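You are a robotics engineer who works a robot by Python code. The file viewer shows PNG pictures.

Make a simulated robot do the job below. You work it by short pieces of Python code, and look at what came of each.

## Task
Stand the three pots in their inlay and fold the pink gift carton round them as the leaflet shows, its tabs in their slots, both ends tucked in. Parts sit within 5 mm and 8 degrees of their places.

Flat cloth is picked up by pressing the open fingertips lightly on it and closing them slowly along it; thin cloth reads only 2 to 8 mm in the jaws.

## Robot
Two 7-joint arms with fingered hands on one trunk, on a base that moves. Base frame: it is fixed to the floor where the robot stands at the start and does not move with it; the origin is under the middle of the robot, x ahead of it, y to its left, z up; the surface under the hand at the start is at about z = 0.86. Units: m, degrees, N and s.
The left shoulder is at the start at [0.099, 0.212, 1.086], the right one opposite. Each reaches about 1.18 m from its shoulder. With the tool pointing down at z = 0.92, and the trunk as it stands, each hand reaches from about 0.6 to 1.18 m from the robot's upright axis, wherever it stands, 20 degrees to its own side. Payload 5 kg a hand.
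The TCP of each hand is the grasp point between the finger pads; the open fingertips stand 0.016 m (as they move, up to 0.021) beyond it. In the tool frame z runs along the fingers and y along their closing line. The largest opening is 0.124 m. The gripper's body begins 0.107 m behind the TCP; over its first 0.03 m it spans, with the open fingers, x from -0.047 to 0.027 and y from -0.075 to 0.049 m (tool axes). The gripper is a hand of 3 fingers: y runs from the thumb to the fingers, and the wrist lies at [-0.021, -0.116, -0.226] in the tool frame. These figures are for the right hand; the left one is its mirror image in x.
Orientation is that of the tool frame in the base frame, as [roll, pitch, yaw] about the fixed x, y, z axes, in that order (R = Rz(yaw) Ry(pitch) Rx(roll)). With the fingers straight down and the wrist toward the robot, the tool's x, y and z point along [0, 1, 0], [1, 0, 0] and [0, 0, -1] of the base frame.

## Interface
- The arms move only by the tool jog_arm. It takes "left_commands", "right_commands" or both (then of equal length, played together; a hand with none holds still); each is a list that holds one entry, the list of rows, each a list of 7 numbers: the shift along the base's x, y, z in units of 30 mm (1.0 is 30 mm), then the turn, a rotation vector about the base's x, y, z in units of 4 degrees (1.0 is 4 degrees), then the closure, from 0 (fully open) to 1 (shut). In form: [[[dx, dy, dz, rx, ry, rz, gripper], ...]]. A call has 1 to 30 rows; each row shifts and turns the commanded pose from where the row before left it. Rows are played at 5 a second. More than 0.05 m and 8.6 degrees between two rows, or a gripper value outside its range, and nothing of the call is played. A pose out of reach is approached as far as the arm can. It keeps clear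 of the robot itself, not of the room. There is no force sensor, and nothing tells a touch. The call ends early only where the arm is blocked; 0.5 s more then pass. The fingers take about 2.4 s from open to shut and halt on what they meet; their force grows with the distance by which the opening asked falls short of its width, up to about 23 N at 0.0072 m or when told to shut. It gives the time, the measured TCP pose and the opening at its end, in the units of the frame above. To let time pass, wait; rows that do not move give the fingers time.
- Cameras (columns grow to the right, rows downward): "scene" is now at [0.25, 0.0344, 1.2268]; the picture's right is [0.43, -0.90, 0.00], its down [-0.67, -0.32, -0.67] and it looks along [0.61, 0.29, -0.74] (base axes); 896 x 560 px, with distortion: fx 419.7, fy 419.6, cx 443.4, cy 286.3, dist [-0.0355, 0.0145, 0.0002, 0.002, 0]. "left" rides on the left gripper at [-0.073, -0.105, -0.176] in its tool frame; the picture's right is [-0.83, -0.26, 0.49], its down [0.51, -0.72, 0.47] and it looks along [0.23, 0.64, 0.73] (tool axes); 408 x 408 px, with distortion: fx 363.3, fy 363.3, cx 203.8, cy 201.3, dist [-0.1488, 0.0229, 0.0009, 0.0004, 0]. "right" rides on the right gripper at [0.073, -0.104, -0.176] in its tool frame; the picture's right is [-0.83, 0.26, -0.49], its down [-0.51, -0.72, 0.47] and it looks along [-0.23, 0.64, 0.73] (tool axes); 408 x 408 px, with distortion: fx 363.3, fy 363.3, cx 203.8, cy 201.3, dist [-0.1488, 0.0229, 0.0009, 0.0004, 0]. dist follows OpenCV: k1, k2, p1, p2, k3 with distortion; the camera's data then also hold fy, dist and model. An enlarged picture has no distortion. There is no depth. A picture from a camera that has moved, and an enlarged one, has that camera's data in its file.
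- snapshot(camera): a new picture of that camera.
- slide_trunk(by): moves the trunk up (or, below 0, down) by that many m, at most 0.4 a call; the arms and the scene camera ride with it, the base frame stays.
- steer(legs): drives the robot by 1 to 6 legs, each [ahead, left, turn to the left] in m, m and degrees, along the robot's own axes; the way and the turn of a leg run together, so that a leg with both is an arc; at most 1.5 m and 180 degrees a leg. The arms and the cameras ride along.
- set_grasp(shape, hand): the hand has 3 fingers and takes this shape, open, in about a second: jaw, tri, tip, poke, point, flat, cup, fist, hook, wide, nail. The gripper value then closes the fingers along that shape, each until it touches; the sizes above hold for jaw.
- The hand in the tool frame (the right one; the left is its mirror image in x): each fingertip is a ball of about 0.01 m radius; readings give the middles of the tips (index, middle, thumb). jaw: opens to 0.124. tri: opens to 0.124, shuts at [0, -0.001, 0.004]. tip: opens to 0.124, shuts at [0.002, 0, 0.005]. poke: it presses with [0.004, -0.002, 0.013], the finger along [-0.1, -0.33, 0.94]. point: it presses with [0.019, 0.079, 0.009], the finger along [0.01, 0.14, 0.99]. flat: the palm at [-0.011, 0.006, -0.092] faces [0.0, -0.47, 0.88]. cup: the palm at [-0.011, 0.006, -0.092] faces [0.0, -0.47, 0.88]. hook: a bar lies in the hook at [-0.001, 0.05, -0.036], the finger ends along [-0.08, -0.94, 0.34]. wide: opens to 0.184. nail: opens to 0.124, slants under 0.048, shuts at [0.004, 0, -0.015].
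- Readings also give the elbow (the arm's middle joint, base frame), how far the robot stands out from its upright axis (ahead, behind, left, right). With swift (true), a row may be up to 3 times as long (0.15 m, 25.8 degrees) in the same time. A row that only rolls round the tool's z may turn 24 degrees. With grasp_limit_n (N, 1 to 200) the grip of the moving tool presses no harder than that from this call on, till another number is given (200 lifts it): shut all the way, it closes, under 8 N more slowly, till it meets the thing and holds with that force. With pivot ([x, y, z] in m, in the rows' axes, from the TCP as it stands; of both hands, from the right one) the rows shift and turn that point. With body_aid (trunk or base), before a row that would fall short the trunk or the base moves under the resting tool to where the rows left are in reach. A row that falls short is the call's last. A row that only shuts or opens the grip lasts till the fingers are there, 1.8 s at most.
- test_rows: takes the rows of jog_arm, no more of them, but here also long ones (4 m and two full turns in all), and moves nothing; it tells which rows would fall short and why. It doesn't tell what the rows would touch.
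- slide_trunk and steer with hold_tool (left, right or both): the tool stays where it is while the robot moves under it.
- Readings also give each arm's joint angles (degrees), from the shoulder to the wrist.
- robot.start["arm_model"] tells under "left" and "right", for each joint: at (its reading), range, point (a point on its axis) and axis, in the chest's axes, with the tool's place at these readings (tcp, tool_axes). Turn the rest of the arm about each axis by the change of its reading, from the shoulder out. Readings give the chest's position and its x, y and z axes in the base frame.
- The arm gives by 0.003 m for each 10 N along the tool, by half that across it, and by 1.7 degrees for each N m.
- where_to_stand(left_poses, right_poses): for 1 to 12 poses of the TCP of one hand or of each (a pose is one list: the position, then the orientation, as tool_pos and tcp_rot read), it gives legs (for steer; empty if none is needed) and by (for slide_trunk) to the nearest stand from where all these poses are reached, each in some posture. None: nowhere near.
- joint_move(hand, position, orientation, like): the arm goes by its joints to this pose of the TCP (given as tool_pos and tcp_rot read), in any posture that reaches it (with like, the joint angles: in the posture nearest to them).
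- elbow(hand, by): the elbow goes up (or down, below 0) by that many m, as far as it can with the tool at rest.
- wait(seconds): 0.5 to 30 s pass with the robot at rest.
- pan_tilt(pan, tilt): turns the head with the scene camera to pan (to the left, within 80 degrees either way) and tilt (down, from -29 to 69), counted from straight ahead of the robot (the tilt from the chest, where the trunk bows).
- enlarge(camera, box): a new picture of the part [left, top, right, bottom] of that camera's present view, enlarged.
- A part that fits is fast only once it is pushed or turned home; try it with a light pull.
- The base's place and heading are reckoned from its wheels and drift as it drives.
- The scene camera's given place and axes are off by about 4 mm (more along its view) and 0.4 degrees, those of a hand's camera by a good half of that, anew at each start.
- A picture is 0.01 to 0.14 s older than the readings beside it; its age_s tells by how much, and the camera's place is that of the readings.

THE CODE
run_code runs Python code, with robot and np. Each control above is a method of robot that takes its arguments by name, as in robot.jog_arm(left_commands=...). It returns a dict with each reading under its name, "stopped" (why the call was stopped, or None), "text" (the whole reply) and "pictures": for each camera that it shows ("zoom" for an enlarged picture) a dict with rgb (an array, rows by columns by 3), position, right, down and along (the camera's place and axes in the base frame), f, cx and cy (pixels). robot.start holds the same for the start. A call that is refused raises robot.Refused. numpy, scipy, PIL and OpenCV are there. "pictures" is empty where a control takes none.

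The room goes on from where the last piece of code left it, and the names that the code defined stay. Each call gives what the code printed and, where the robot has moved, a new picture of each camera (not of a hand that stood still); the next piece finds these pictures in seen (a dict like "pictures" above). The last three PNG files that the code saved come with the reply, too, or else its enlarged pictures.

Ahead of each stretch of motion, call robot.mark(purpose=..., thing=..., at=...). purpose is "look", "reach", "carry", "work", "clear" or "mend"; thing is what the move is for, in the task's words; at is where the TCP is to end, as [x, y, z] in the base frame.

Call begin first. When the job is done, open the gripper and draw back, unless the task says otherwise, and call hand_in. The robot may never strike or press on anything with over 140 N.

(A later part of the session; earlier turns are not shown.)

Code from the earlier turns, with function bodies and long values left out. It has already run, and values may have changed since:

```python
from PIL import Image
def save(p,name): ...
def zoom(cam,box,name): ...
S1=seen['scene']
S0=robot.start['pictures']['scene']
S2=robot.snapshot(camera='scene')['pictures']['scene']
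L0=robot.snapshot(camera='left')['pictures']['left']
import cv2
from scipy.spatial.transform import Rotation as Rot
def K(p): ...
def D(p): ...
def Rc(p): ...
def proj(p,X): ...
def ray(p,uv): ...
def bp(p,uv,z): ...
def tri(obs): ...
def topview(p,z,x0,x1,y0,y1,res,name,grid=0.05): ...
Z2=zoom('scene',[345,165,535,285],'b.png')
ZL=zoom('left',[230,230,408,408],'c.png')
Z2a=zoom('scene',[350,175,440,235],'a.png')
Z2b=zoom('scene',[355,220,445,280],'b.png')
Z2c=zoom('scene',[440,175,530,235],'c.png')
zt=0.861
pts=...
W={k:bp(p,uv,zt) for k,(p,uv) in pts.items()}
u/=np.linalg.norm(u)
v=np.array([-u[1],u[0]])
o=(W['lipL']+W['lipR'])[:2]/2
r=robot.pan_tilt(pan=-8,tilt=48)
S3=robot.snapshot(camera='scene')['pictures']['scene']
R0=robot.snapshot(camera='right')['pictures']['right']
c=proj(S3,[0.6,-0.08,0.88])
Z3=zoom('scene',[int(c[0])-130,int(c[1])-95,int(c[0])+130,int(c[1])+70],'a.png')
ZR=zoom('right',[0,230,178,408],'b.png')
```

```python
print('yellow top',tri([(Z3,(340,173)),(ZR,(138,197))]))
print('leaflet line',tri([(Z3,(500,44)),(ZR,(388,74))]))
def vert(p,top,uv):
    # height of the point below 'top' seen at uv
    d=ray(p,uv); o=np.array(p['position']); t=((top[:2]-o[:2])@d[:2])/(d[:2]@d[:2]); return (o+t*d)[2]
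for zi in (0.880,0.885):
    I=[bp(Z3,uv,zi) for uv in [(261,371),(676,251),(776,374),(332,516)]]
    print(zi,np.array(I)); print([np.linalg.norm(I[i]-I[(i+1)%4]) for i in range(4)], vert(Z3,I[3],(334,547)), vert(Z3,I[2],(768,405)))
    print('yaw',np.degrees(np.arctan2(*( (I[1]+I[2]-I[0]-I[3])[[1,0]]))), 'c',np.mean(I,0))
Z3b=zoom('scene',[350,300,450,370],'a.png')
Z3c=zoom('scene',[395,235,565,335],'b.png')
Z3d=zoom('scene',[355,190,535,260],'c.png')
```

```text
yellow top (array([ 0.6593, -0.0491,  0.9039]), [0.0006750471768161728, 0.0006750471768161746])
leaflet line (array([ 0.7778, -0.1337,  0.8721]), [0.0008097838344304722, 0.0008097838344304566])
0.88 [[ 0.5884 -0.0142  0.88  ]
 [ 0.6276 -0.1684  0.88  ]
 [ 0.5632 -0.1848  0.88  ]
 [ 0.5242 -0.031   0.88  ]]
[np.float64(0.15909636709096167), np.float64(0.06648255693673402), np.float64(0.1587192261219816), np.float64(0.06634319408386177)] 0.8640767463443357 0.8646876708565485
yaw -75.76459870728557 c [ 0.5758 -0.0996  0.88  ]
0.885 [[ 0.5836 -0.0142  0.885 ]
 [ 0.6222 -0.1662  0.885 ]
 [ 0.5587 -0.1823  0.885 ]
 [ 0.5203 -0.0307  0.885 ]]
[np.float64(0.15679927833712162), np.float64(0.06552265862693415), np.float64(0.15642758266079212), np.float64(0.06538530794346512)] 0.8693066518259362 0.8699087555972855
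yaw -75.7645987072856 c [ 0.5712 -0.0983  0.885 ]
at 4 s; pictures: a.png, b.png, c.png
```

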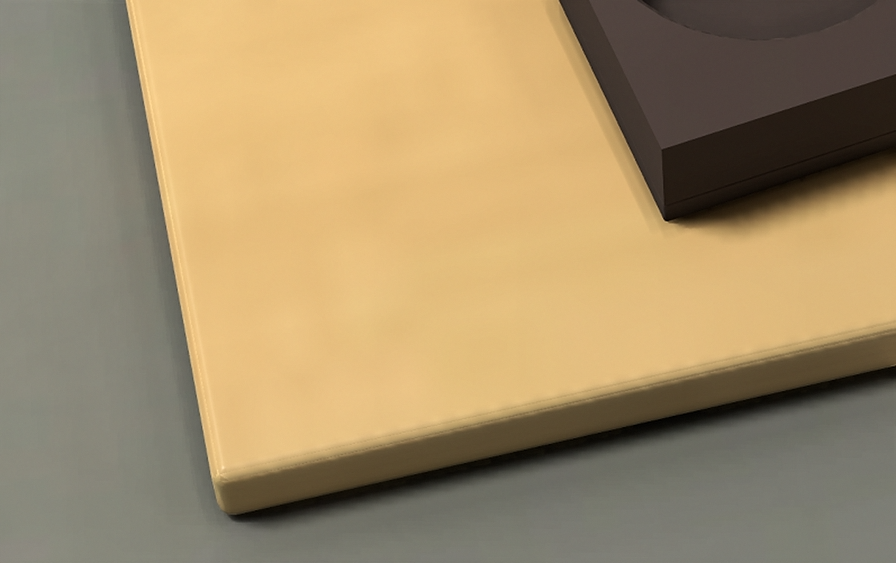

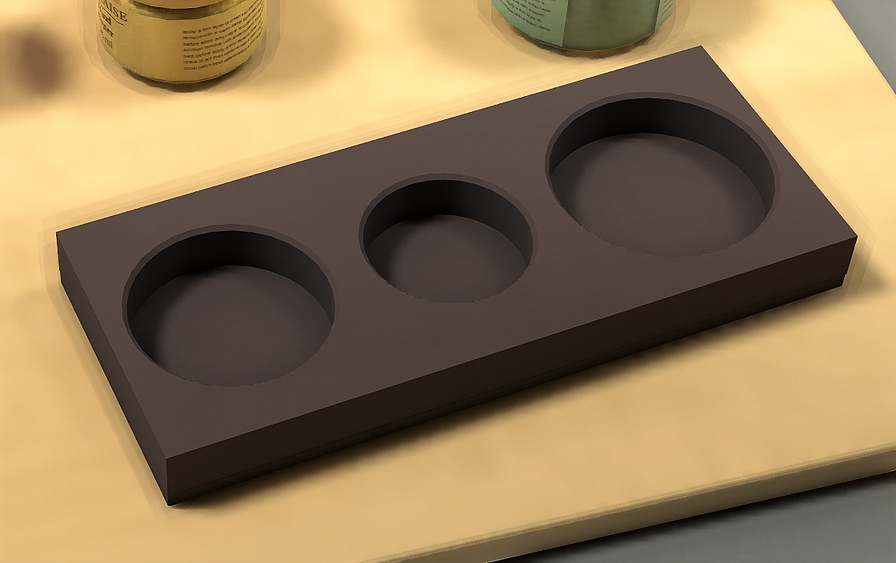

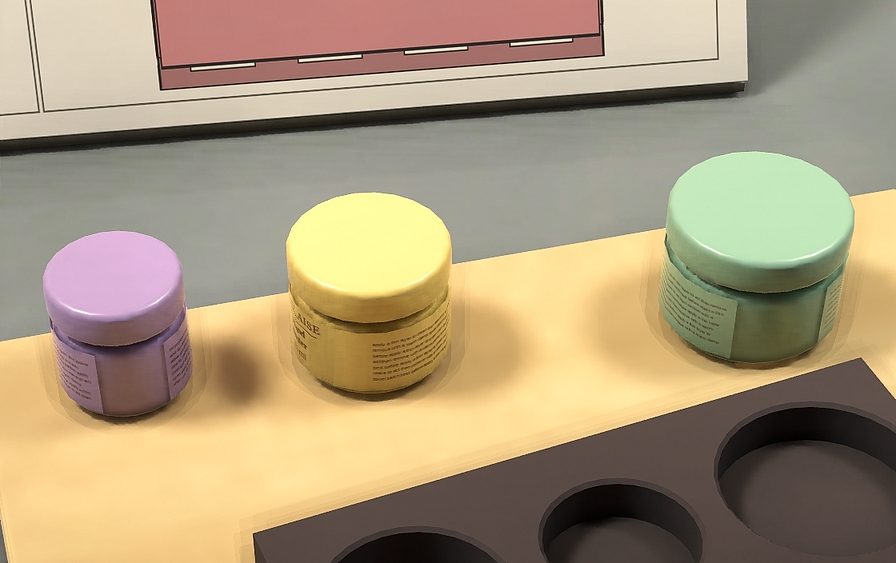

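```python
b=bp(Z3b,(223,470),0.866); print('board',b,vert(Z3b,b,(231,514)))
def circ(p,uvs,z):
    P=np.array([bp(p,uv,z)[:2] for uv in uvs]); A=np.c_[2*P,np.ones(len(P))]; s=np.linalg.lstsq(A,(P**2).sum(1),rcond=None)[0]
    r=np.sqrt(s[2]+s[0]**2+s[1]**2); return s[:2],2*r,np.abs(np.linalg.norm(P-s[:2],axis=1)-r).max()
zi=0.882
I=np.array([bp(Z3c,uv,zi) for uv in [(56,232),(702,45),(857,236),(166,458)]]); print(I,[np.linalg.norm(I[i]-I[(i+1)%4]) for i in range(4)], vert(Z3c,I[3],(168,505)))
Ic=I.mean(0)[:2]; Il=(I[1]+I[2]-I[0]-I[3])[:2]; Il/=np.linalg.norm(Il); Iw=np.array([-Il[1],Il[0]])
print(Ic,np.degrees(np.arctan2(Il[1],Il[0])))
for n,uvs in dict(y=[(122,305),(222,225),(340,300),(235,386),(160,245),(300,243),(160,366)],p=[(359,232),(440,173),(538,242),(455,303),(390,187),(505,190)],g=[(545,165),(645,92),(780,185),(690,256),(580,108),(740,122)]).items():
    c,d,e=circ(Z3c,uvs,zi); print(n,c,d,e,(c-Ic)@Il,(c-Ic)@Iw)
for n,(uvs,bot) in dict(p=([(43,275),(112,231),(183,268),(115,318)],(130,417)),y=([(287,245),(368,192),(451,240),(370,290)],(375,394)),g=([(667,200),(755,152),(854,208),(765,261)],(750,364))).items():
    c,d,e=circ(Z3d,uvs,0.903); 
    dr=ray(Z3d,bot)[:2]; dr/=np.linalg.norm(dr)
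    print(n,c,d,e,vert(Z3d,np.r_[c-dr*d/2,0.903],bot))
```

```text
board [0.492  0.0285 0.866 ] 0.8558081575187572
[[ 0.5866 -0.0139  0.882 ]
 [ 0.6258 -0.1679  0.882 ]
 [ 0.5616 -0.1841  0.882 ]
 [ 0.5224 -0.0305  0.882 ]] [np.float64(0.1588475327997808), np.float64(0.06620178753570395), np.float64(0.15847948869243092), np.float64(0.06622994120507168)] 0.8665476970130463
[ 0.5741 -0.0991] -75.70752103925017
y [ 0.5612 -0.0486] 0.04517902162211831 0.00020026542549786072 -0.05216141944600451 -4.8753351335966666e-05
p [ 0.5736 -0.0973] 0.038329924892959555 9.335234658257308e-05 -0.0019098633628213538 1.5735323256339815e-05
g [ 0.5864 -0.1476] 0.05128056537747531 0.00035779039349349145 0.049985318061928366 1.1425714292081836e-05
p [0.6577 0.0129] 0.033431247189675384 0.00018739671956063617 0.8711033319646988
y [ 0.662  -0.0499] 0.039334476732631345 0.0005678719500283279 0.869706153307018
g [ 0.6622 -0.1487] 0.04542015687717017 0.0006633587167390667 0.8702880103898335
at 4 s; pictures: none, as the robot has not moved
```

```python
import time
AM=robot.start['arm_model']
def fk_chest(side,q):
    m=AM[side]; R=np.eye(3); t=np.zeros(3); P=[]; A=[]
    for i in range(7):
        a=np.array(m['axis'][i]); a=a/np.linalg.norm(a); p=np.array(m['point'][i])
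        P.append(R@p+t); A.append(R@a)
        Ri=Rot.from_rotvec(a*np.radians(q[i]-m['at'][i])).as_matrix()
        t=t+R@(p-Ri@p); R=R@Ri
    T=np.array(m['tool_axes']).T; uu,ss,vv=np.linalg.svd(T); T=uu@vv
    return R@np.array(m['tcp'])+t,R@T,np.array(P),np.array(A)
def fk(side,q,cp,cR):
    p,R,P,A=fk_chest(side,q); return cp+cR@p,cR@R,cp+P@cR.T,A@cR.T
cp0=np.array(robot.start['chest position']); cR0=np.array(robot.start['chest axes']).T
for s in ('left','right'):
    p,R,P,A=fk(s,robot.start[s+'_joint angles'],cp0,cR0); print(p,Rot.from_matrix(R).as_euler('xyz',degrees=True)); print(P)
print(r['text'])
zoom('scene',[440,20,540,145],'a.png')
print('cabinet',bp(S2,(150,322),0),bp(S2,(318,262),0))
print('tray',[bp(S2,uv,0.892) for uv in [(469,262),(543,231),(608,272),(532,314)]],bp(S2,(532,328),0.858))
print('table',bp(S2,(294,216),0.858),bp(S2,(533,139),0.858),bp(S3,(669,391),0.858))
```

```text
[0.6417 0.5825 1.1285] [-179.9448    0.0788   89.9488]
[[0.0993 0.1279 1.0858]
 [0.0993 0.2117 1.0858]
 [0.1336 0.3486 1.0591]
 [0.2381 0.6667 1.0233]
 [0.3393 0.6694 1.1281]
 [0.5262 0.6043 1.354 ]
 [0.5592 0.6042 1.31  ]]
[ 0.6853 -0.1084  1.0493] [179.9734   0.0279  89.9636]
[[ 0.0993 -0.128   1.0858]
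 [ 0.0993 -0.2117  1.0858]
 [ 0.2113 -0.2961  1.0553]
 [ 0.4937 -0.4724  1.0046]
 [ 0.5417 -0.3678  1.0939]
 [ 0.5694 -0.1295  1.2747]
 [ 0.6025 -0.1296  1.2308]]
t: 4.4
left_tool_pos: [0.6407, 0.5831, 1.1301]
left_tcp_rot: [-179.9, 0.0, 90.0]
left_finger_gap: 0.1238
left_shape: jaw
left_fingertips: [[-0.0088, 0.0711, 0.0032], [0.0165, 0.0713, 0.0047], [-0.0004, -0.0718, 0.0023]]
left_joint angles: [88.3, 72.4, -5.5, 101.4, 75.1, -103.1, 12.9]
left_elbow: [0.2364, 0.6655, 1.0246]
right_tool_pos: [0.685, -0.1089, 1.0491]
right_tcp_rot: [180.0, -0.1, 90.0]
right_finger_gap: 0.1235
right_shape: jaw
right_fingertips: [[0.0093, 0.0709, 0.0041], [-0.016, 0.0726, 0.0055], [-0.0001, -0.0726, 0.0022]]
right_joint angles: [110.9, 36.0, -44.8, 121.5, 57.2, -115.2, 61.2]
right_elbow: [0.492, -0.4741, 1.0047]
trunk travel left (down, up): [-0.275, 0.288]
robot x, y, heading: [0.0, -0.0042, 0.1]
stands out: [0.781, 0.297, 0.749, 0.566]
chest position: [0.0832, 0.0, 1.0976]
chest axes: [[0.8074, 0.0, -0.59], [0.0, 1.0, 0.0], [0.59, 0.0, 0.8074]]
head pan, tilt: [-8.0, 47.9]
cabinet [0.0116 1.8111 0.    ] [0.7622 1.762  0.    ]
tray [array([0.5438, 0.4126, 0.892 ]), array([0.6843, 0.4034, 0.892 ]), array([0.6764, 0.2811, 0.892 ]), array([0.5355, 0.2879, 0.892 ])] [0.5466 0.292  0.858 ]
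table [0.4188 0.7414 0.858 ] [1.0254 0.7328 0.858 ] [ 0.4199 -0.2549  0.858 ]
at 4 s; pictures: a.png
```

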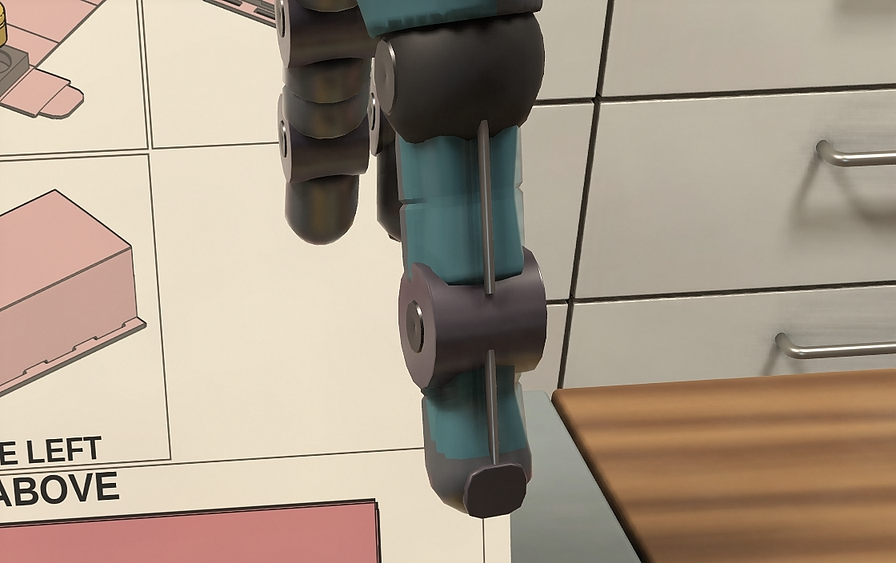

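```python
from scipy.optimize import least_squares
def Rdown(psi):  # fingers down, tool y heading psi (deg)
    return Rot.from_euler('xyz',[180,0,90+psi],degrees=True).as_matrix()
def ik(side,p,R,q0,cp=cp0,cR=cR0,margin=2,iters=60):
    lim=np.array(AM[side]['range'],float); lo=lim[:,0]+margin; hi=lim[:,1]-margin
    q=np.clip(np.array(q0,float),lo,hi); mid=(lo+hi)/2; half=(hi-lo)/2
    for it in range(iters):
        pp,RR,P,A=fk(side,q,cp,cR)
        e=np.r_[p-pp,0.3*Rot.from_matrix(R@RR.T).as_rotvec()]
        if np.linalg.norm(e)<2e-4 and it>8: break
        J=np.vstack([np.cross(A,pp-P).T,0.3*A.T])
        free=np.ones(7,bool)
        for _ in range(3):
            Jf=J*free; Jp=Jf.T@np.linalg.inv(Jf@Jf.T+1e-4*np.eye(6))
            x=(q-mid)/half; g=-0.03*np.sign(x)*np.abs(x)**5*(it<8)
            dq=Jp@e+(np.eye(7)-Jp@Jf)@(g*free)
            dq=np.degrees(dq); dq*=min(1,15/max(1e-9,np.abs(dq).max()))
            bad=((q+dq>hi)&(q>=hi-1e-6))|((q+dq<lo)&(q<=lo+1e-6))
            if not (bad&free).any(): break
            free&=~bad
        q=np.clip(q+dq,lo,hi)
    pp,RR,P,A=fk(side,q,cp,cR)
    return q,np.linalg.norm(np.r_[p-pp,0.3*Rot.from_matrix(R@RR.T).as_rotvec()])
q0={s:np.array(robot.start[s+'_joint angles']) for s in ('left','right')}
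for x in (0.6,0.7,0.8,0.9):
  for y in (-0.4,-0.2,0,0.2,0.4,0.6):
    p=np.array([x,y,0.88]); q,e=ik('left',p,Rdown(0),q0['left'])
    if e>2e-3: print(x,y,'no',e); continue
    out=[]
    for sg in (-1,1):
        qq=q; last=0
        for a in range(10,230,10):
            qq,e=ik('left',p,Rdown(sg*a),qq)
            if e>2e-3: break
            last=sg*a
        out.append(last)
    print(x,y,out,q.round(0))
```

```text
0.6 -0.4 [-160, 20] [ 122.  -15.  -85.   89.   49. -103.   97.]
0.6 -0.2 [-220, 90] [ 117.    8.  -80.  116.   48. -109.   96.]
0.6 0 [-220, 90] [ 104.   31.  -65.  134.   45. -112.   82.]
0.6 0.2 [-220, 90] [  81.   52.  -34.  140.   48. -104.   59.]
0.6 0.4 [-210, 120] [ 44.  68.   7. 132.  60. -87.  36.]
0.6 0.6 [-180, 150] [ 35.  58.  32. 114.  63. -91.   5.]
0.7 -0.4 [-140, 20] [ 117.  -15.  -78.   77.   40. -100.   82.]
0.7 -0.2 [-220, 110] [ 110.    7.  -71.  104.   39. -107.   79.]
0.7 0 [-220, 110] [  97.   26.  -54.  120.   36. -110.   64.]
0.7 0.2 [-220, 120] [  85.   46.  -37.  126.   45. -101.   50.]
0.7 0.4 [-200, 130] [ 68.  63. -15. 119.  56. -86.  33.]
0.7 0.6 [-170, 160] [ 51.  69.   6. 102.  67. -78.   9.]
0.8 -0.4 [-100, 10] [114. -19. -70.  60.  32. -93.  69.]
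0.8 -0.2 [-170, 110] [ 106.    4.  -63.   90.   31. -101.   65.]
0.8 0 [-220, 130] [  99.   23.  -52.  105.   34. -102.   56.]
0.8 0.2 [-210, 130] [ 90.  40. -39. 110.  42. -96.  43.]
0.8 0.4 [-190, 150] [ 81.  54. -24. 104.  52. -87.  26.]
0.8 0.6 [-120, 170] [ 76.  61. -14.  88.  61. -80.   5.]
0.9 -0.4 no 0.02482673577480356
0.9 -0.2 [-110, 70] [108.  -1. -59.  72.  29. -92.  55.]
0.9 0 [-140, 120] [102.  18. -51.  88.  33. -94.  47.]
0.9 0.2 [-150, 150] [ 96.  33. -41.  93.  39. -90.  35.]
0.9 0.4 [-120, 150] [ 91.  45. -30.  87.  47. -84.  19.]
0.9 0.6 [-60, 140] [ 92.  50. -22.  69.  54. -79.  -3.]
at 4 s; pictures: none, as the robot has not moved
```

```python
from scipy.interpolate import PchipInterpolator
ST={'r':r}
def upd(res):
    ST['r']=res
    if res.get('stopped'): print('STOPPED:',res['stopped'])
    return res
def pose(side):
    r=ST['r']; return np.array(r[side+'_tool_pos'],float),Rot.from_euler('xyz',r[side+'_tcp_rot'],degrees=True).as_matrix()
def tips(side):
    p,R=pose(side); return p+np.array(ST['r'][side+'_fingertips'])@R.T
RD0=Rdown(0)
def Rh(psi,tilt=0,roll=0): return Rot.from_euler('ZYX',[psi,tilt,roll],degrees=True).as_matrix()@RD0
def ang(R,near=0):
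    a=Rot.from_matrix(R@RD0.T).as_euler('ZYX',degrees=True); a[0]=(a[0]-near+180)%360-180+near; return a
GR={'left':0.0,'right':0.0}
def cur6(side,near=0):
    p,R=pose(side); return np.r_[p,ang(R,near),GR[side]]
def plan(side,wps,v=0.04,w=7.0,n=None,start=None,ease=True):
    """wps: rows of [x,y,z,psi,tilt,roll,grip(,speed factor for the leg)] -> sampled states"""
    s0=cur6(side,wps[0][3]) if start is None else np.array(start,float)
    if start is None and side in PSI: s0=cur6(side,PSI[side])
    Wp=np.array([s0]+[list(x[:7]) for x in wps],float); f=[x[7] if len(x)>7 else 1 for x in wps]
    d=[max(np.linalg.norm(Wp[i+1,:3]-Wp[i,:3])/v,np.linalg.norm(Wp[i+1,3:6]-Wp[i,3:6])/w,abs(Wp[i+1,6]-Wp[i,6])/0.12,0.3)/f[i] for i in range(len(wps))]
    t=np.r_[0,np.cumsum(d)]; T=t[-1]
    sp=PchipInterpolator(t,Wp) 
    N=n or int(np.ceil(T+(2 if ease else 0)))
    while True:
        wts=np.ones(N)
        if ease and N>=3: wts[0]=wts[-1]=0.4
        if ease and N>=6: wts[0]=wts[-1]=0.3; wts[1]=wts[-2]=0.7
        S=sp(np.r_[0,np.cumsum(wts)/wts.sum()*T])
        rw=torows(S)
        if n or (np.linalg.norm(rw[:,:3],axis=1).max()<1.62 and np.linalg.norm(rw[:,3:6],axis=1).max()<2.1): return S
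        N+=1
def torows(S):
    out=[]
    for a,b in zip(S[:-1],S[1:]):
        dr=Rot.from_matrix(Rh(*b[3:6])@Rh(*a[3:6]).T).as_rotvec(degrees=True)
        out.append(np.r_[(b[:3]-a[:3])/0.03,dr/4,np.clip(b[6],0,1)])
    return np.array(out)
PSI={'left':0.,'right':0.}
def show(side):
    r=ST['r']; print(side,'tcp',cur6(side,PSI[side]),'gap',r[side+'_finger_gap'],'q',r[side+'_joint angles']); print('  tips(tool)',r[side+'_fingertips']); print('  tips',tips(side).round(4).tolist())
def run(test=False,quiet=False,kw={},**SS):
    rows={s:torows(S) for s,S in SS.items()}; N=max(len(x) for x in rows.values())
    for s in rows:
        if len(rows[s])<N: rows[s]=np.vstack([rows[s],np.tile(np.r_[np.zeros(6),rows[s][-1,6]],(N-len(rows[s]),1))])
    if test:
        k=int(np.ceil(N/30)); a={}
        for s,S in SS.items():
            S=np.vstack([S,np.tile(S[-1],(N+1-len(S),1))]); idx=sorted(set(list(range(0,N+1,k))+[N])); a[s+'_commands']=[torows(S[idx]).tolist()]
        print(N,'rows:',robot.test_rows(**a)['text']); return
    for i in range(0,N,30):
        res=upd(robot.jog_arm(**{s+'_commands':[x[i:i+30].tolist()] for s,x in rows.items()},**kw))
        for s,S in SS.items():
            j=min(i+30,len(S)-1); GR[s]=float(np.clip(S[j,6],0,1)); PSI[s]=S[j,3]; CMD[s]=S[j].copy()
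        if res.get('stopped'): break
    if not quiet:
        for s in SS: show(s)
    return res
CMD={}
def snap(cam='scene'): return robot.snapshot(camera=cam)['pictures'][cam]
def zoomat(cam,X,half,name,asp=1.6):
    p=snap(cam); c=proj(p,X); H,Wd=p['rgb'].shape[:2]
    if cam!='scene': asp=1
    hw=half; hh=half/asp
    cx=np.clip(c[0],hw,Wd-hw); cy=np.clip(c[1],hh,H-hh)
    return zoom(cam,[int(cx-hw),int(cy-hh),int(cx+hw),int(cy+hh)],name)
def overlay(p,name,pts=(),balls=(),polys=(),scale=1):
    im=np.asarray(p['rgb']).astype('uint8').copy()
    if scale!=1: im=cv2.resize(im,None,fx=scale,fy=scale,interpolation=cv2.INTER_CUBIC)
    f=lambda X:(proj(p,X)+0.5)*scale-0.5
    for X in pts: cv2.drawMarker(im,tuple(int(round(x)) for x in f(X)),(0,0,255),cv2.MARKER_CROSS,9,1)
    for X in balls:
        dd=(np.array(X)-p['position'])@p['along']; cv2.circle(im,tuple(int(round(x*16)) for x in f(X)),int(16*0.01/dd*p['f']*scale),(0,255,0),1,cv2.LINE_AA,4)
    for P in polys: cv2.polylines(im,[np.round(f(np.array(P))*16).astype('int32')],True,(0,120,255),1,cv2.LINE_AA,4)
    Image.fromarray(im).save(name)
Zf=zoom('scene',[440,50,540,145],'a.png'); overlay(Zf,'a.png',balls=tips('right'))
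overlay(R0,'b.png',balls=tips('right'),scale=2)
S=plan('right',[[0.580,-0.099,0.96,14.3,0,0,0.25],[0.574,-0.096,0.895,14.3,0,0,0.25]])
run(test=True,right=S)
```

```text
8 rows: every row is in reach
right fingertips at the last pose, as now bent (base frame): [[0.641, -0.069, 0.892], [0.648, -0.093, 0.891], [0.504, -0.113, 0.894]]
at 4 s; pictures: scene, a.png, b.png
```

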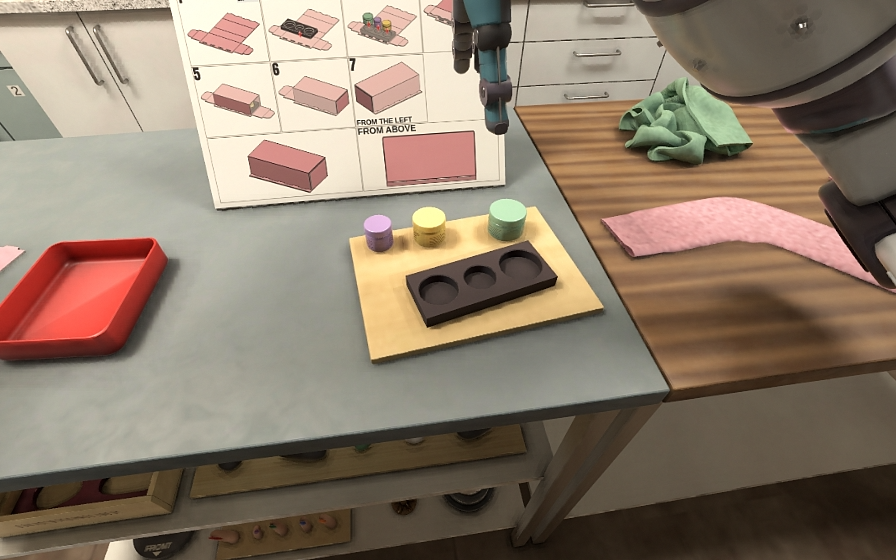

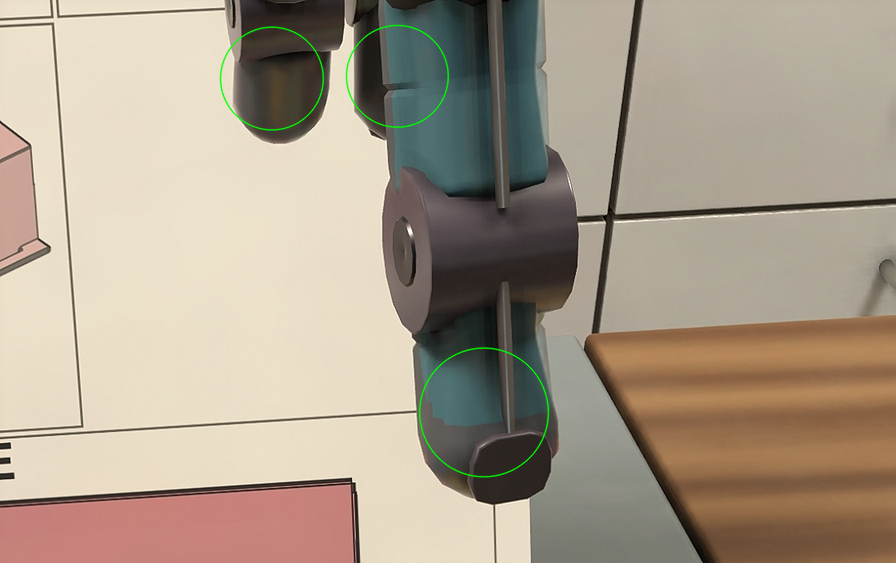

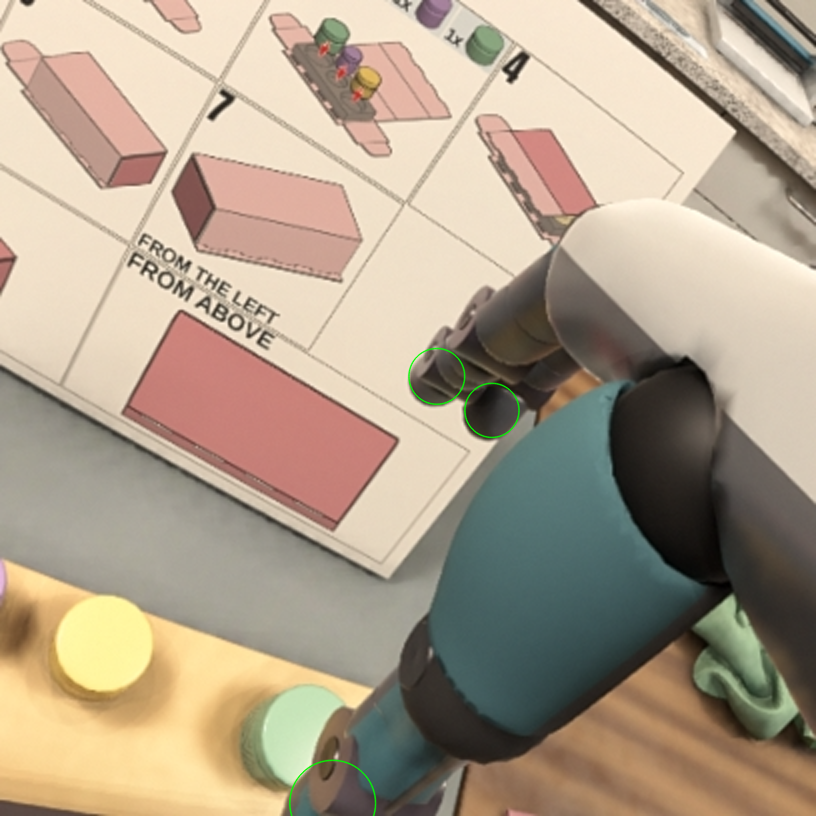

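```python
CAL=[(Zf,tips('right')[0],(281,95)),(Zf,tips('right')[2],(486,434))]
robot.mark(purpose='reach',thing='inlay',at=[0.574,-0.096,0.890])
S=plan('right',[[0.585,-0.098,0.965,12,0,0,0.25],[0.575,-0.096,0.915,14.3,0,0,0.27]])
run(right=S)
Zf=zoomat('scene',[0.574,-0.099,0.9],90,'a.png'); overlay(Zf,'a.png',balls=tips('right'),polys=[I])
R1=snap('right'); overlay(R1,'b.png',balls=tips('right'),polys=[I],scale=2)
```

```text
right tcp [ 0.5741 -0.0961  0.9157 14.401  -0.2    -0.3     0.27  ] gap 0.0905 q [109.1, 51.1, -62.1, 140.8, 58.9, -94.4, 66.4]
  tips(tool) [[0.0089, 0.0533, 0.0055], [-0.015, 0.0554, 0.0052], [0.0006, -0.0554, 0.0043]]
  tips [[0.6235, -0.0742, 0.9103], [0.6315, -0.0969, 0.9108], [0.5203, -0.1093, 0.9112]]
at 6 s; pictures: scene, right, a.png, b.png
```

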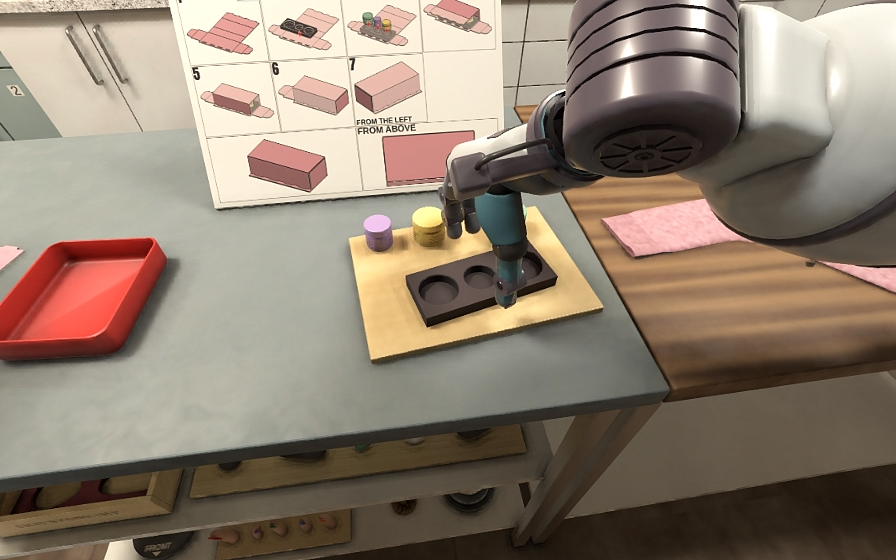

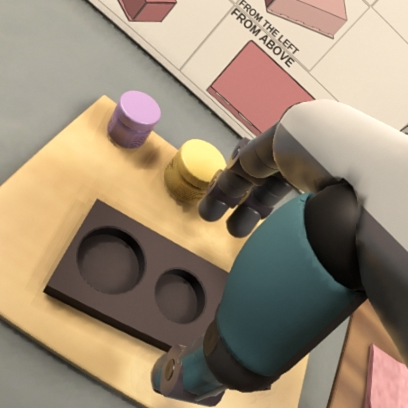

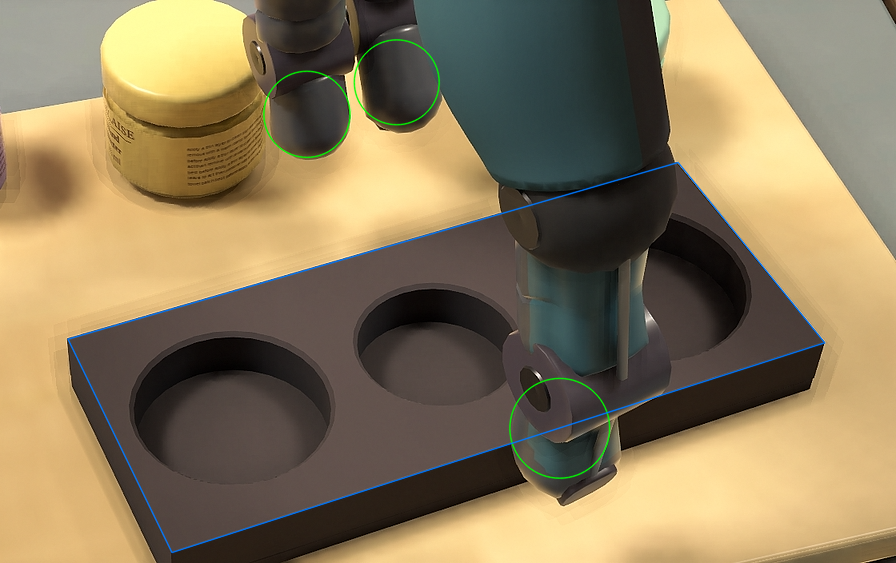

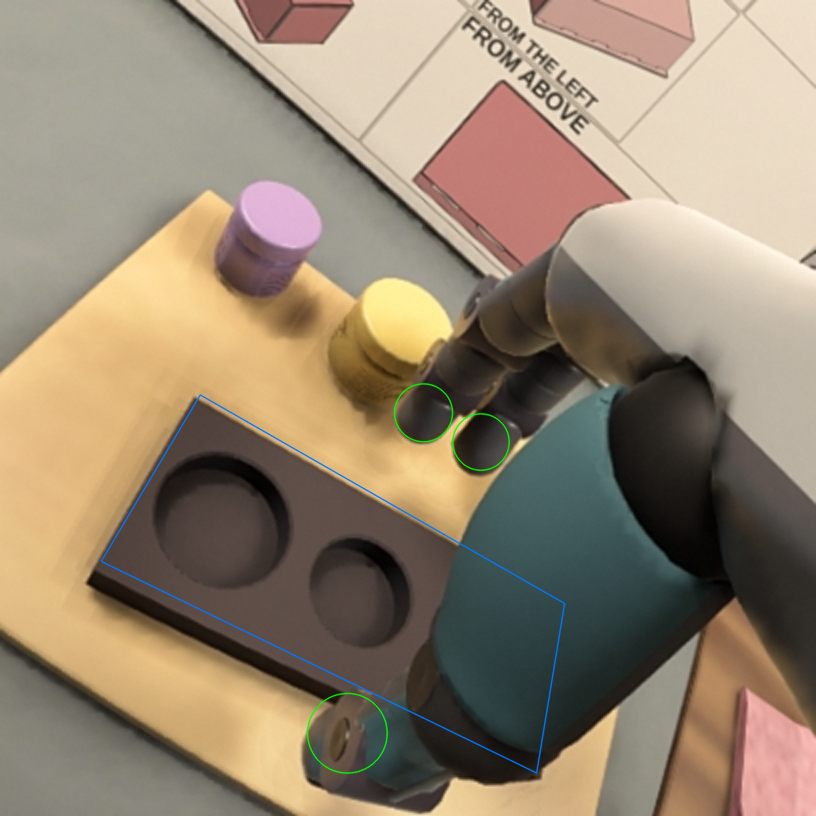

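```python
CAL+=[(Zf,tips('right')[0],(310,116)),(Zf,tips('right')[1],(399,90))]
Zs1=Zf
ZR1=zoom('right',[30,180,170,320],'a.png')
ZR1b=zoom('right',[80,70,240,230],'b.png')
ZR1c=zoom('right',[130,280,258,408],'c.png')
```

```text
at 6 s; pictures: a.png, b.png, c.png
```

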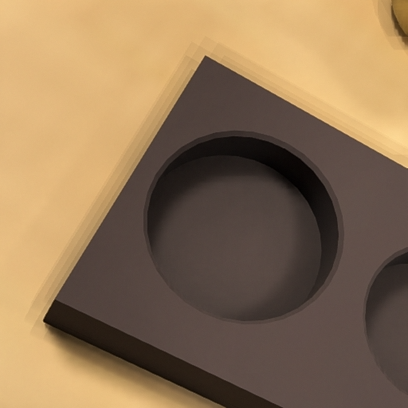

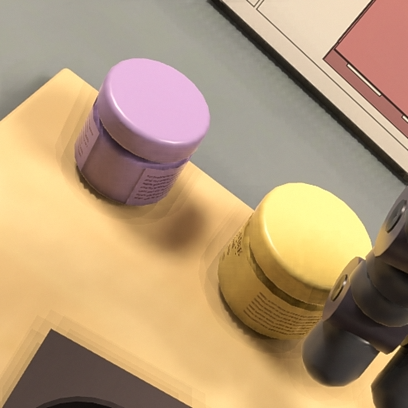

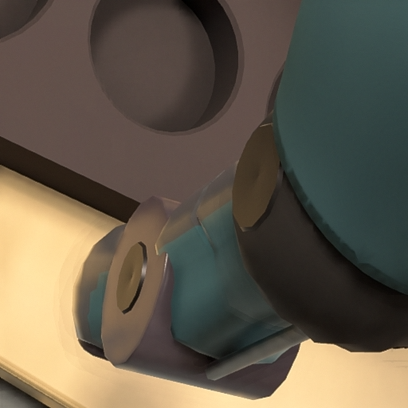

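```python
print(tri([(Zs1,(68,339)),(ZR1,(205,56))]))
print(tri([(Zs1,(172,552)),(ZR1,(55,300))]))
print(tri([(Z3c,(168,505)),(ZR1,(43,321))]))
print('index',tri([(Zs1,(310,116)),(ZR1b,(336,352))]),tips('right')[0])
print('purple',tri([(Z3d,(113,273)),(ZR1b,(157,100))]))
print('leaflet',tri([(Z3d,(160,90)),(ZR1b,(323,56))]))
print(ST['r']['text'])
```

```text
(array([ 0.5811, -0.0142,  0.8872]), [0.0003140377257014035, 0.00031403772570150516])
(array([ 0.5174, -0.0309,  0.8881]), [0.0006775894057130307, 0.0006775894057129969])
(array([ 0.5178, -0.0308,  0.8725]), [0.0006985525206021507, 0.0006985525206021741])
index (array([ 0.6222, -0.075 ,  0.9107]), [0.0001730116588911113, 0.00017301165889119257]) [ 0.6235 -0.0742  0.9103]
purple (array([0.6498, 0.0124, 0.9095]), [0.00011579170230249868, 0.00011579170230278066])
leaflet (array([ 0.7638, -0.0015,  0.8826]), [0.000626852222304719, 0.0006268522223048279])
t: 6.1
left_tool_pos: [0.6408, 0.5831, 1.1301]
left_tcp_rot: [-179.9, 0.0, 90.0]
left_finger_gap: 0.1238
left_shape: jaw
left_fingertips: [[-0.0088, 0.0711, 0.0032], [0.0165, 0.0713, 0.0047], [-0.0004, -0.0718, 0.0023]]
left_joint angles: [88.4, 72.4, -5.5, 101.4, 75.1, -103.1, 12.9]
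left_elbow: [0.2391, 0.6687, 1.0233]
right_tool_pos: [0.5741, -0.0961, 0.9157]
right_tcp_rot: [179.8, 0.3, 104.4]
right_finger_gap: 0.0905
right_shape: jaw
right_fingertips: [[0.0089, 0.0533, 0.0055], [-0.015, 0.0554, 0.0052], [0.0006, -0.0554, 0.0043]]
right_joint angles: [109.1, 51.1, -62.1, 140.8, 58.9, -94.4, 66.4]
right_elbow: [0.4123, -0.5644, 1.0088]
right joints allow a turn about the tool's z of: [100.0, -240.0]
trunk travel left (down, up): [-0.275, 0.288]
robot x, y, heading: [0.0, -0.0042, 0.1]
stands out: [0.737, 0.297, 0.749, 0.653]
chest position: [0.0834, 0.0, 1.0971]
chest axes: [[0.8071, 0.0, -0.5904], [0.0, 1.0, 0.0], [0.5904, 0.0, 0.8071]]
head pan, tilt: [-8.0, 47.9]
at 6 s; pictures: none, as the robot has not moved
```

```python
def corr(p,x):
    q=dict(p); R=Rc(p); q['position']=np.array(p['position'])+R.T@x[:3]; R2=Rot.from_rotvec(x[3:6]).as_matrix()@R
    q['right'],q['down'],q['along']=R2; return q
sift=cv2.SIFT_create(4000,contrastThreshold=0.02)
def feats(p,up):
    g=cv2.cvtColor(np.asarray(p['rgb']).astype('uint8'),cv2.COLOR_RGB2GRAY)
    if up!=1: g=cv2.resize(g,None,fx=up,fy=up,interpolation=cv2.INTER_CUBIC)
    k,d=sift.detectAndCompute(g,None); return (np.array([x.pt for x in k])-0.25+0.5)/up-0.5,d
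def rays(p,uv):
    n=cv2.undistortPointsIter(np.array(uv,float).reshape(-1,1,2),K(p),D(p),None,None,(3,50,1e-10))[:,0]
    d=np.c_[n,np.ones(len(n))]@Rc(p); return d/np.linalg.norm(d,axis=1,keepdims=True)
def epi(p,q,a,b):
    da=rays(p,a); db=rays(q,b); t=np.array(q['position'])-np.array(p['position']); 
    n=np.cross(da,db); 
    na=np.cross(t,da); nb=np.cross(t,db)
    return (n@t)/np.sqrt((na**2).sum(1)+(nb**2).sum(1)+1e-12)
def match(p,q,up=2):
    a,da=feats(p,up); b,db=feats(q,up); m=cv2.BFMatcher().knnMatch(da,db,k=2)
    g=[x[0] for x in m if x[0].distance<0.72*x[1].distance]
    A=a[[x.queryIdx for x in g]]; B=b[[x.trainIdx for x in g]]
    if len(A)==0: return A,B
    e=epi(p,q,A,B); k=np.abs(e)<0.015
    return A[k],B[k]
ZR1d=zoom('right',[100,0,300,200],'c.png')
PAIRS=[]
for (n1,p,c1),(n2,q,c2) in [(('S0',S0,'scene'),('S3',S3,'scene')),(('S0',S0,'scene'),('S2',S2,'scene')),(('S1',S1,'scene'),('S3',S3,'scene')),(('S1',S1,'scene'),('S2',S2,'scene')),(('S1',S1,'scene'),('S0',S0,'scene')),(('S3',S3,'scene'),('R0',R0,'right')),(('S0',S0,'scene'),('R0',R0,'right')),(('S1',S1,'scene'),('R0',R0,'right')),(('S3',S3,'scene'),('R1',R1,'right')),(('R0',R0,'right'),('R1',R1,'right')),(('Z3d',Z3d,'scene'),('ZR1b',ZR1b,'right')),(('S2',S2,'scene'),('L0',L0,'left'))]:
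    A,B=match(p,q); 
    if len(A): e=epi(p,q,A,B); print(n1,n2,len(A),np.median(e),np.std(e)); PAIRS.append((p,c1,q,c2,A,B))
# manual multi-view points
print('R0/R1 yellow',tri([(ZR,(138,197)),(ZR1b,(318,232))]))
```

```text
S0 S3 356 0.001539929157536763 0.0024766101902401793
S0 S2 176 0.0010183769102618072 0.00415982943649313
S1 S3 317 0.0009602138706287284 0.002033553118167555
S1 S2 150 0.0021583627000856982 0.0025058945517337744
S1 S0 280 0.0014942462526270316 0.0020505029793757316
S3 R0 170 0.002517921501761545 0.0021867300953143667
S0 R0 221 0.003616749334624494 0.0025727193481476325
S1 R0 134 0.0018254113088460276 0.0020658367860993676
S3 R1 115 -0.0008767644359137784 0.0029321974681786036
R0 R1 149 -0.00027070187868116373 0.0021221028383884744
Z3d ZR1b 51 -0.00016127375149487463 0.005338897540925886
S2 L0 14 -0.0035741417922291597 0.0028415850498166744
R0/R1 yellow (array([ 0.6588, -0.0485,  0.9061]), [0.00017961478424081224, 0.00017961478424081905])
at 6 s; pictures: c.png
```

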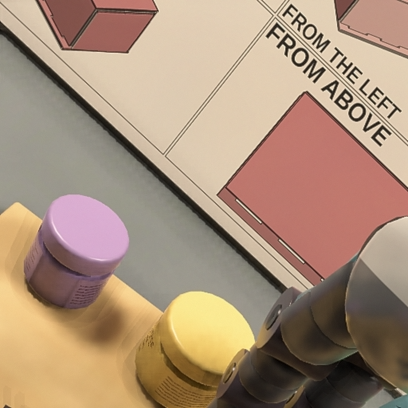

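```python
CALS=[(p,'scene',X,uv,0.0012) for p,X,uv in CAL if not np.allclose(uv,(486,434))]
tr=tips('right')
CALS+=[(ZR1b,'right',tr[0],(336,352),0.001),(R1,'right',tr[1],(241,222),0.0012)]
MULTI=[[(Z2,'scene',(647,81)),(ZL,'left',(26,87))],[(Z2,'scene',(833,270)),(ZL,'left',(283,36))],[(Z2,'scene',(389,362)),(ZL,'left',(374,375))],
 [(Zs1,'scene',(68,339)),(ZR1,'right',(205,56))],[(Zs1,'scene',(172,552)),(ZR1,'right',(55,300))],
 [(Z3,'scene',(340,173)),(ZR,'right',(138,197))]]
def pkey(p): return tuple(np.round(np.r_[p['position'],p['along']],4))
def calibrate():
    keys={}
    def kid(p): return keys.setdefault(pkey(p),len(keys))
    for p,c1,q,c2,A,B in PAIRS: kid(p);kid(q)
    for c in CALS: kid(c[0])
    for m in MULTI:
        for o_ in m: kid(o_[0])
    ci={'scene':0,'right':6,'left':12}
    def C(p,c,x): k=18+6*keys[pkey(p)]; return corr(p,x[ci[c]:ci[c]+6]+x[k:k+6])
    pri=np.r_[[0.003,0.003,0.005],[np.radians(0.3)]*3,([0.0018,0.0018,0.0028]+[np.radians(0.2)]*3)*2,([0.0003]*3+[np.radians(0.06)]*3)*len(keys)]
    def f(x):
        out=[x/pri]
        for p,c1,q,c2,A,B in PAIRS:
            e=epi(C(p,c1,x),C(q,c2,x),A,B)/0.0008; out.append(np.sign(e)*np.sqrt(np.log1p(e*e))*min(1,np.sqrt(40/len(e))))
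        for p,c,X,uv,s in CALS:
            q=C(p,c,x); d=ray(q,uv); v_=np.array(X)-q['position']; out.append((v_-d*(v_@d))/s)
        for m in MULTI:
            X,e=tri([(C(p,c,x),uv) for p,c,uv in m]); out.append(np.array(e)/0.0004)
        return np.concatenate(out)
    s=least_squares(f,np.zeros(len(pri)),x_scale=pri,max_nfev=40)
    cov=np.linalg.inv(s.jac.T@s.jac); sd=np.sqrt(np.diag(cov))
    for c,i in ci.items(): print(c,(s.x[i:i+3]*1000).round(1),np.degrees(s.x[i+3:i+6]).round(2),'+-',(sd[i:i+3]*1000).round(1),np.degrees(sd[i+3:i+6]).round(2))
    return {c:s.x[i:i+6] for c,i in ci.items()}
OFF=calibrate()
def cc(p,c='scene'): return corr(p,OFF[c])
for m in MULTI: print(tri([(cc(p,c),uv) for p,c,uv in m]))
```

```text
scene [ 0.1 -0.5 -0.4] [-0.11  0.03  0.23] +- [0.6 0.7 1. ] [0.07 0.07 0.08]
right [ 0.  -1.4  1.2] [ 0.08 -0.09 -0.06] +- [0.6 0.6 1.3] [0.1  0.1  0.09]
left [-0.4  2.3 -1.1] [0.17 0.05 0.02] +- [1.7 1.3 2. ] [0.12 0.16 0.14]
(array([0.7705, 0.635 , 0.8609]), [0.0005437593640558577, 0.0005437593640559027])
(array([0.7201, 0.4768, 0.8617]), [0.00029651496511243225, 0.0002965149651122836])
(array([0.5558, 0.5288, 0.8604]), [0.00011595973465278971, 0.00011595973465265417])
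(array([ 0.5824, -0.014 ,  0.8878]), [0.00021440479810618554, 0.00021440479810617478])
(array([ 0.5189, -0.0307,  0.8884]), [0.00033024752834366383, 0.00033024752834372954])
(array([ 0.6608, -0.0489,  0.9045]), [0.0005120008205405568, 0.0005120008205405464])
at 6 s; pictures: none, as the robot has not moved
```

```python
I=np.array([bp(cc(Z3c),uv,0.8865) for uv in [(56,232),(702,45),(857,236),(166,458)]]); Ic=I.mean(0); Il=(I[1]+I[2]-I[0]-I[3]); yawI=np.degrees(np.arctan2(Il[1],Il[0])); print(Ic,yawI,[np.linalg.norm(I[i]-I[(i+1)%4]) for i in range(4)])
g=[Ic[0]-0.0003,Ic[1]+0.001,0.8895]
robot.mark(purpose='reach',thing='inlay',at=g)
run(right=plan('right',[g+[yawI+90,0,0,0.30]],v=0.012))
def grip(side,c,n=1,limit=None,quiet=False):
    kw={} if limit is None else {'grasp_limit_n':limit}
    res=upd(robot.jog_arm(**{side+'_commands':[[[0,0,0,0,0,0,c]]*n]},**kw)); GR[side]=c
    if not quiet: show(side)
    return res
grip('right',1.0,limit=12)
Zg=zoomat('scene',[0.574,-0.099,0.88],90,'a.png'); overlay(cc(Zg),'a.png',balls=tips('right'),polys=[I])
```

```text
[ 0.5721 -0.0983  0.8865] -75.37692166147765 [np.float64(0.15762204340656275), np.float64(0.06568497096054214), np.float64(0.15723127204204138), np.float64(0.06562373804447917)]
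right tcp [ 0.5716 -0.0977  0.8895 14.3     0.3    -0.      0.3   ] gap 0.088 q [106.9, 51.9, -64.1, 141.2, 55.9, -92.5, 66.6]
  tips(tool) [[0.0084, 0.0528, 0.0049], [-0.0145, 0.0546, 0.0045], [-0.0007, -0.0553, 0.0039]]
  tips [[0.6207, -0.0765, 0.8843], [0.6281, -0.0983, 0.8847], [0.5182, -0.112, 0.8859]]
right tcp [ 0.5718 -0.0975  0.8898 14.3     0.3    -0.      1.    ] gap 0.0605 q [106.9, 51.9, -64.1, 141.2, 56.0, -92.5, 66.6]
  tips(tool) [[0.008, 0.038, 0.0046], [-0.015, 0.0385, 0.0043], [-0.0007, -0.0432, 0.0036]]
  tips [[0.6066, -0.0804, 0.885], [0.6128, -0.1025, 0.8853], [0.5301, -0.1089, 0.8864]]
at 9 s; pictures: scene, right, a.png
```

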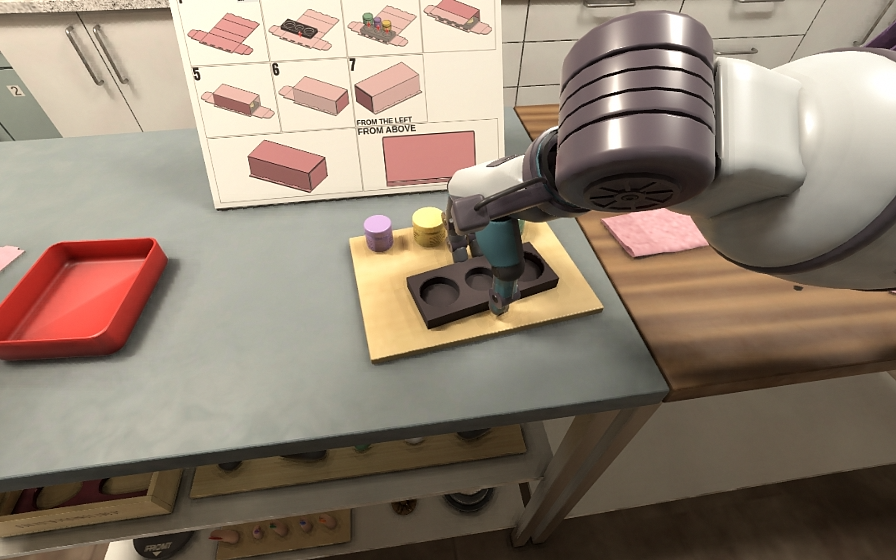

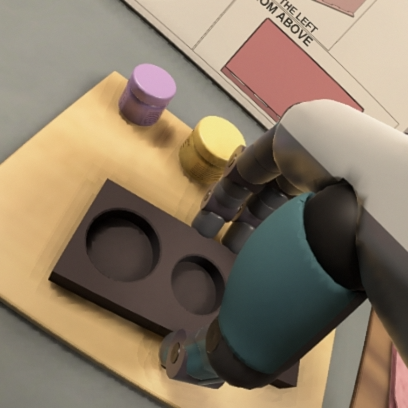

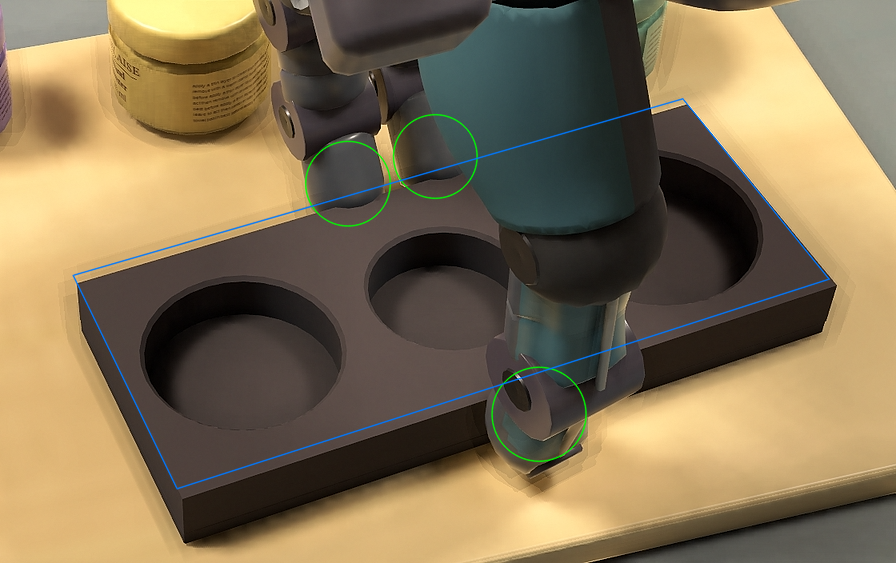

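```python
robot.mark(purpose='carry',thing='inlay',at=[0.572,-0.0975,0.935])
c=cur6('right'); 
run(right=plan('right',[[c[0],c[1],0.935,c[3],0,0,1.0]],v=0.012))
Zg=zoomat('scene',[0.574,-0.099,0.92],110,'a.png')
ZRg=zoom('right',[20,160,320,408],'b.png')
```

```text
right tcp [ 0.5735 -0.0977  0.9346 14.3007  0.1     0.4     1.    ] gap 0.0596 q [111.6, 51.2, -61.2, 140.4, 62.4, -94.7, 66.7]
  tips(tool) [[0.0088, 0.0381, 0.0051], [-0.0155, 0.0378, 0.005], [-0.0007, -0.0432, 0.0036]]
  tips [[0.6082, -0.0797, 0.9295], [0.6139, -0.1034, 0.9294], [0.5318, -0.109, 0.9311]]
at 11 s; pictures: scene, right, a.png, b.png
```

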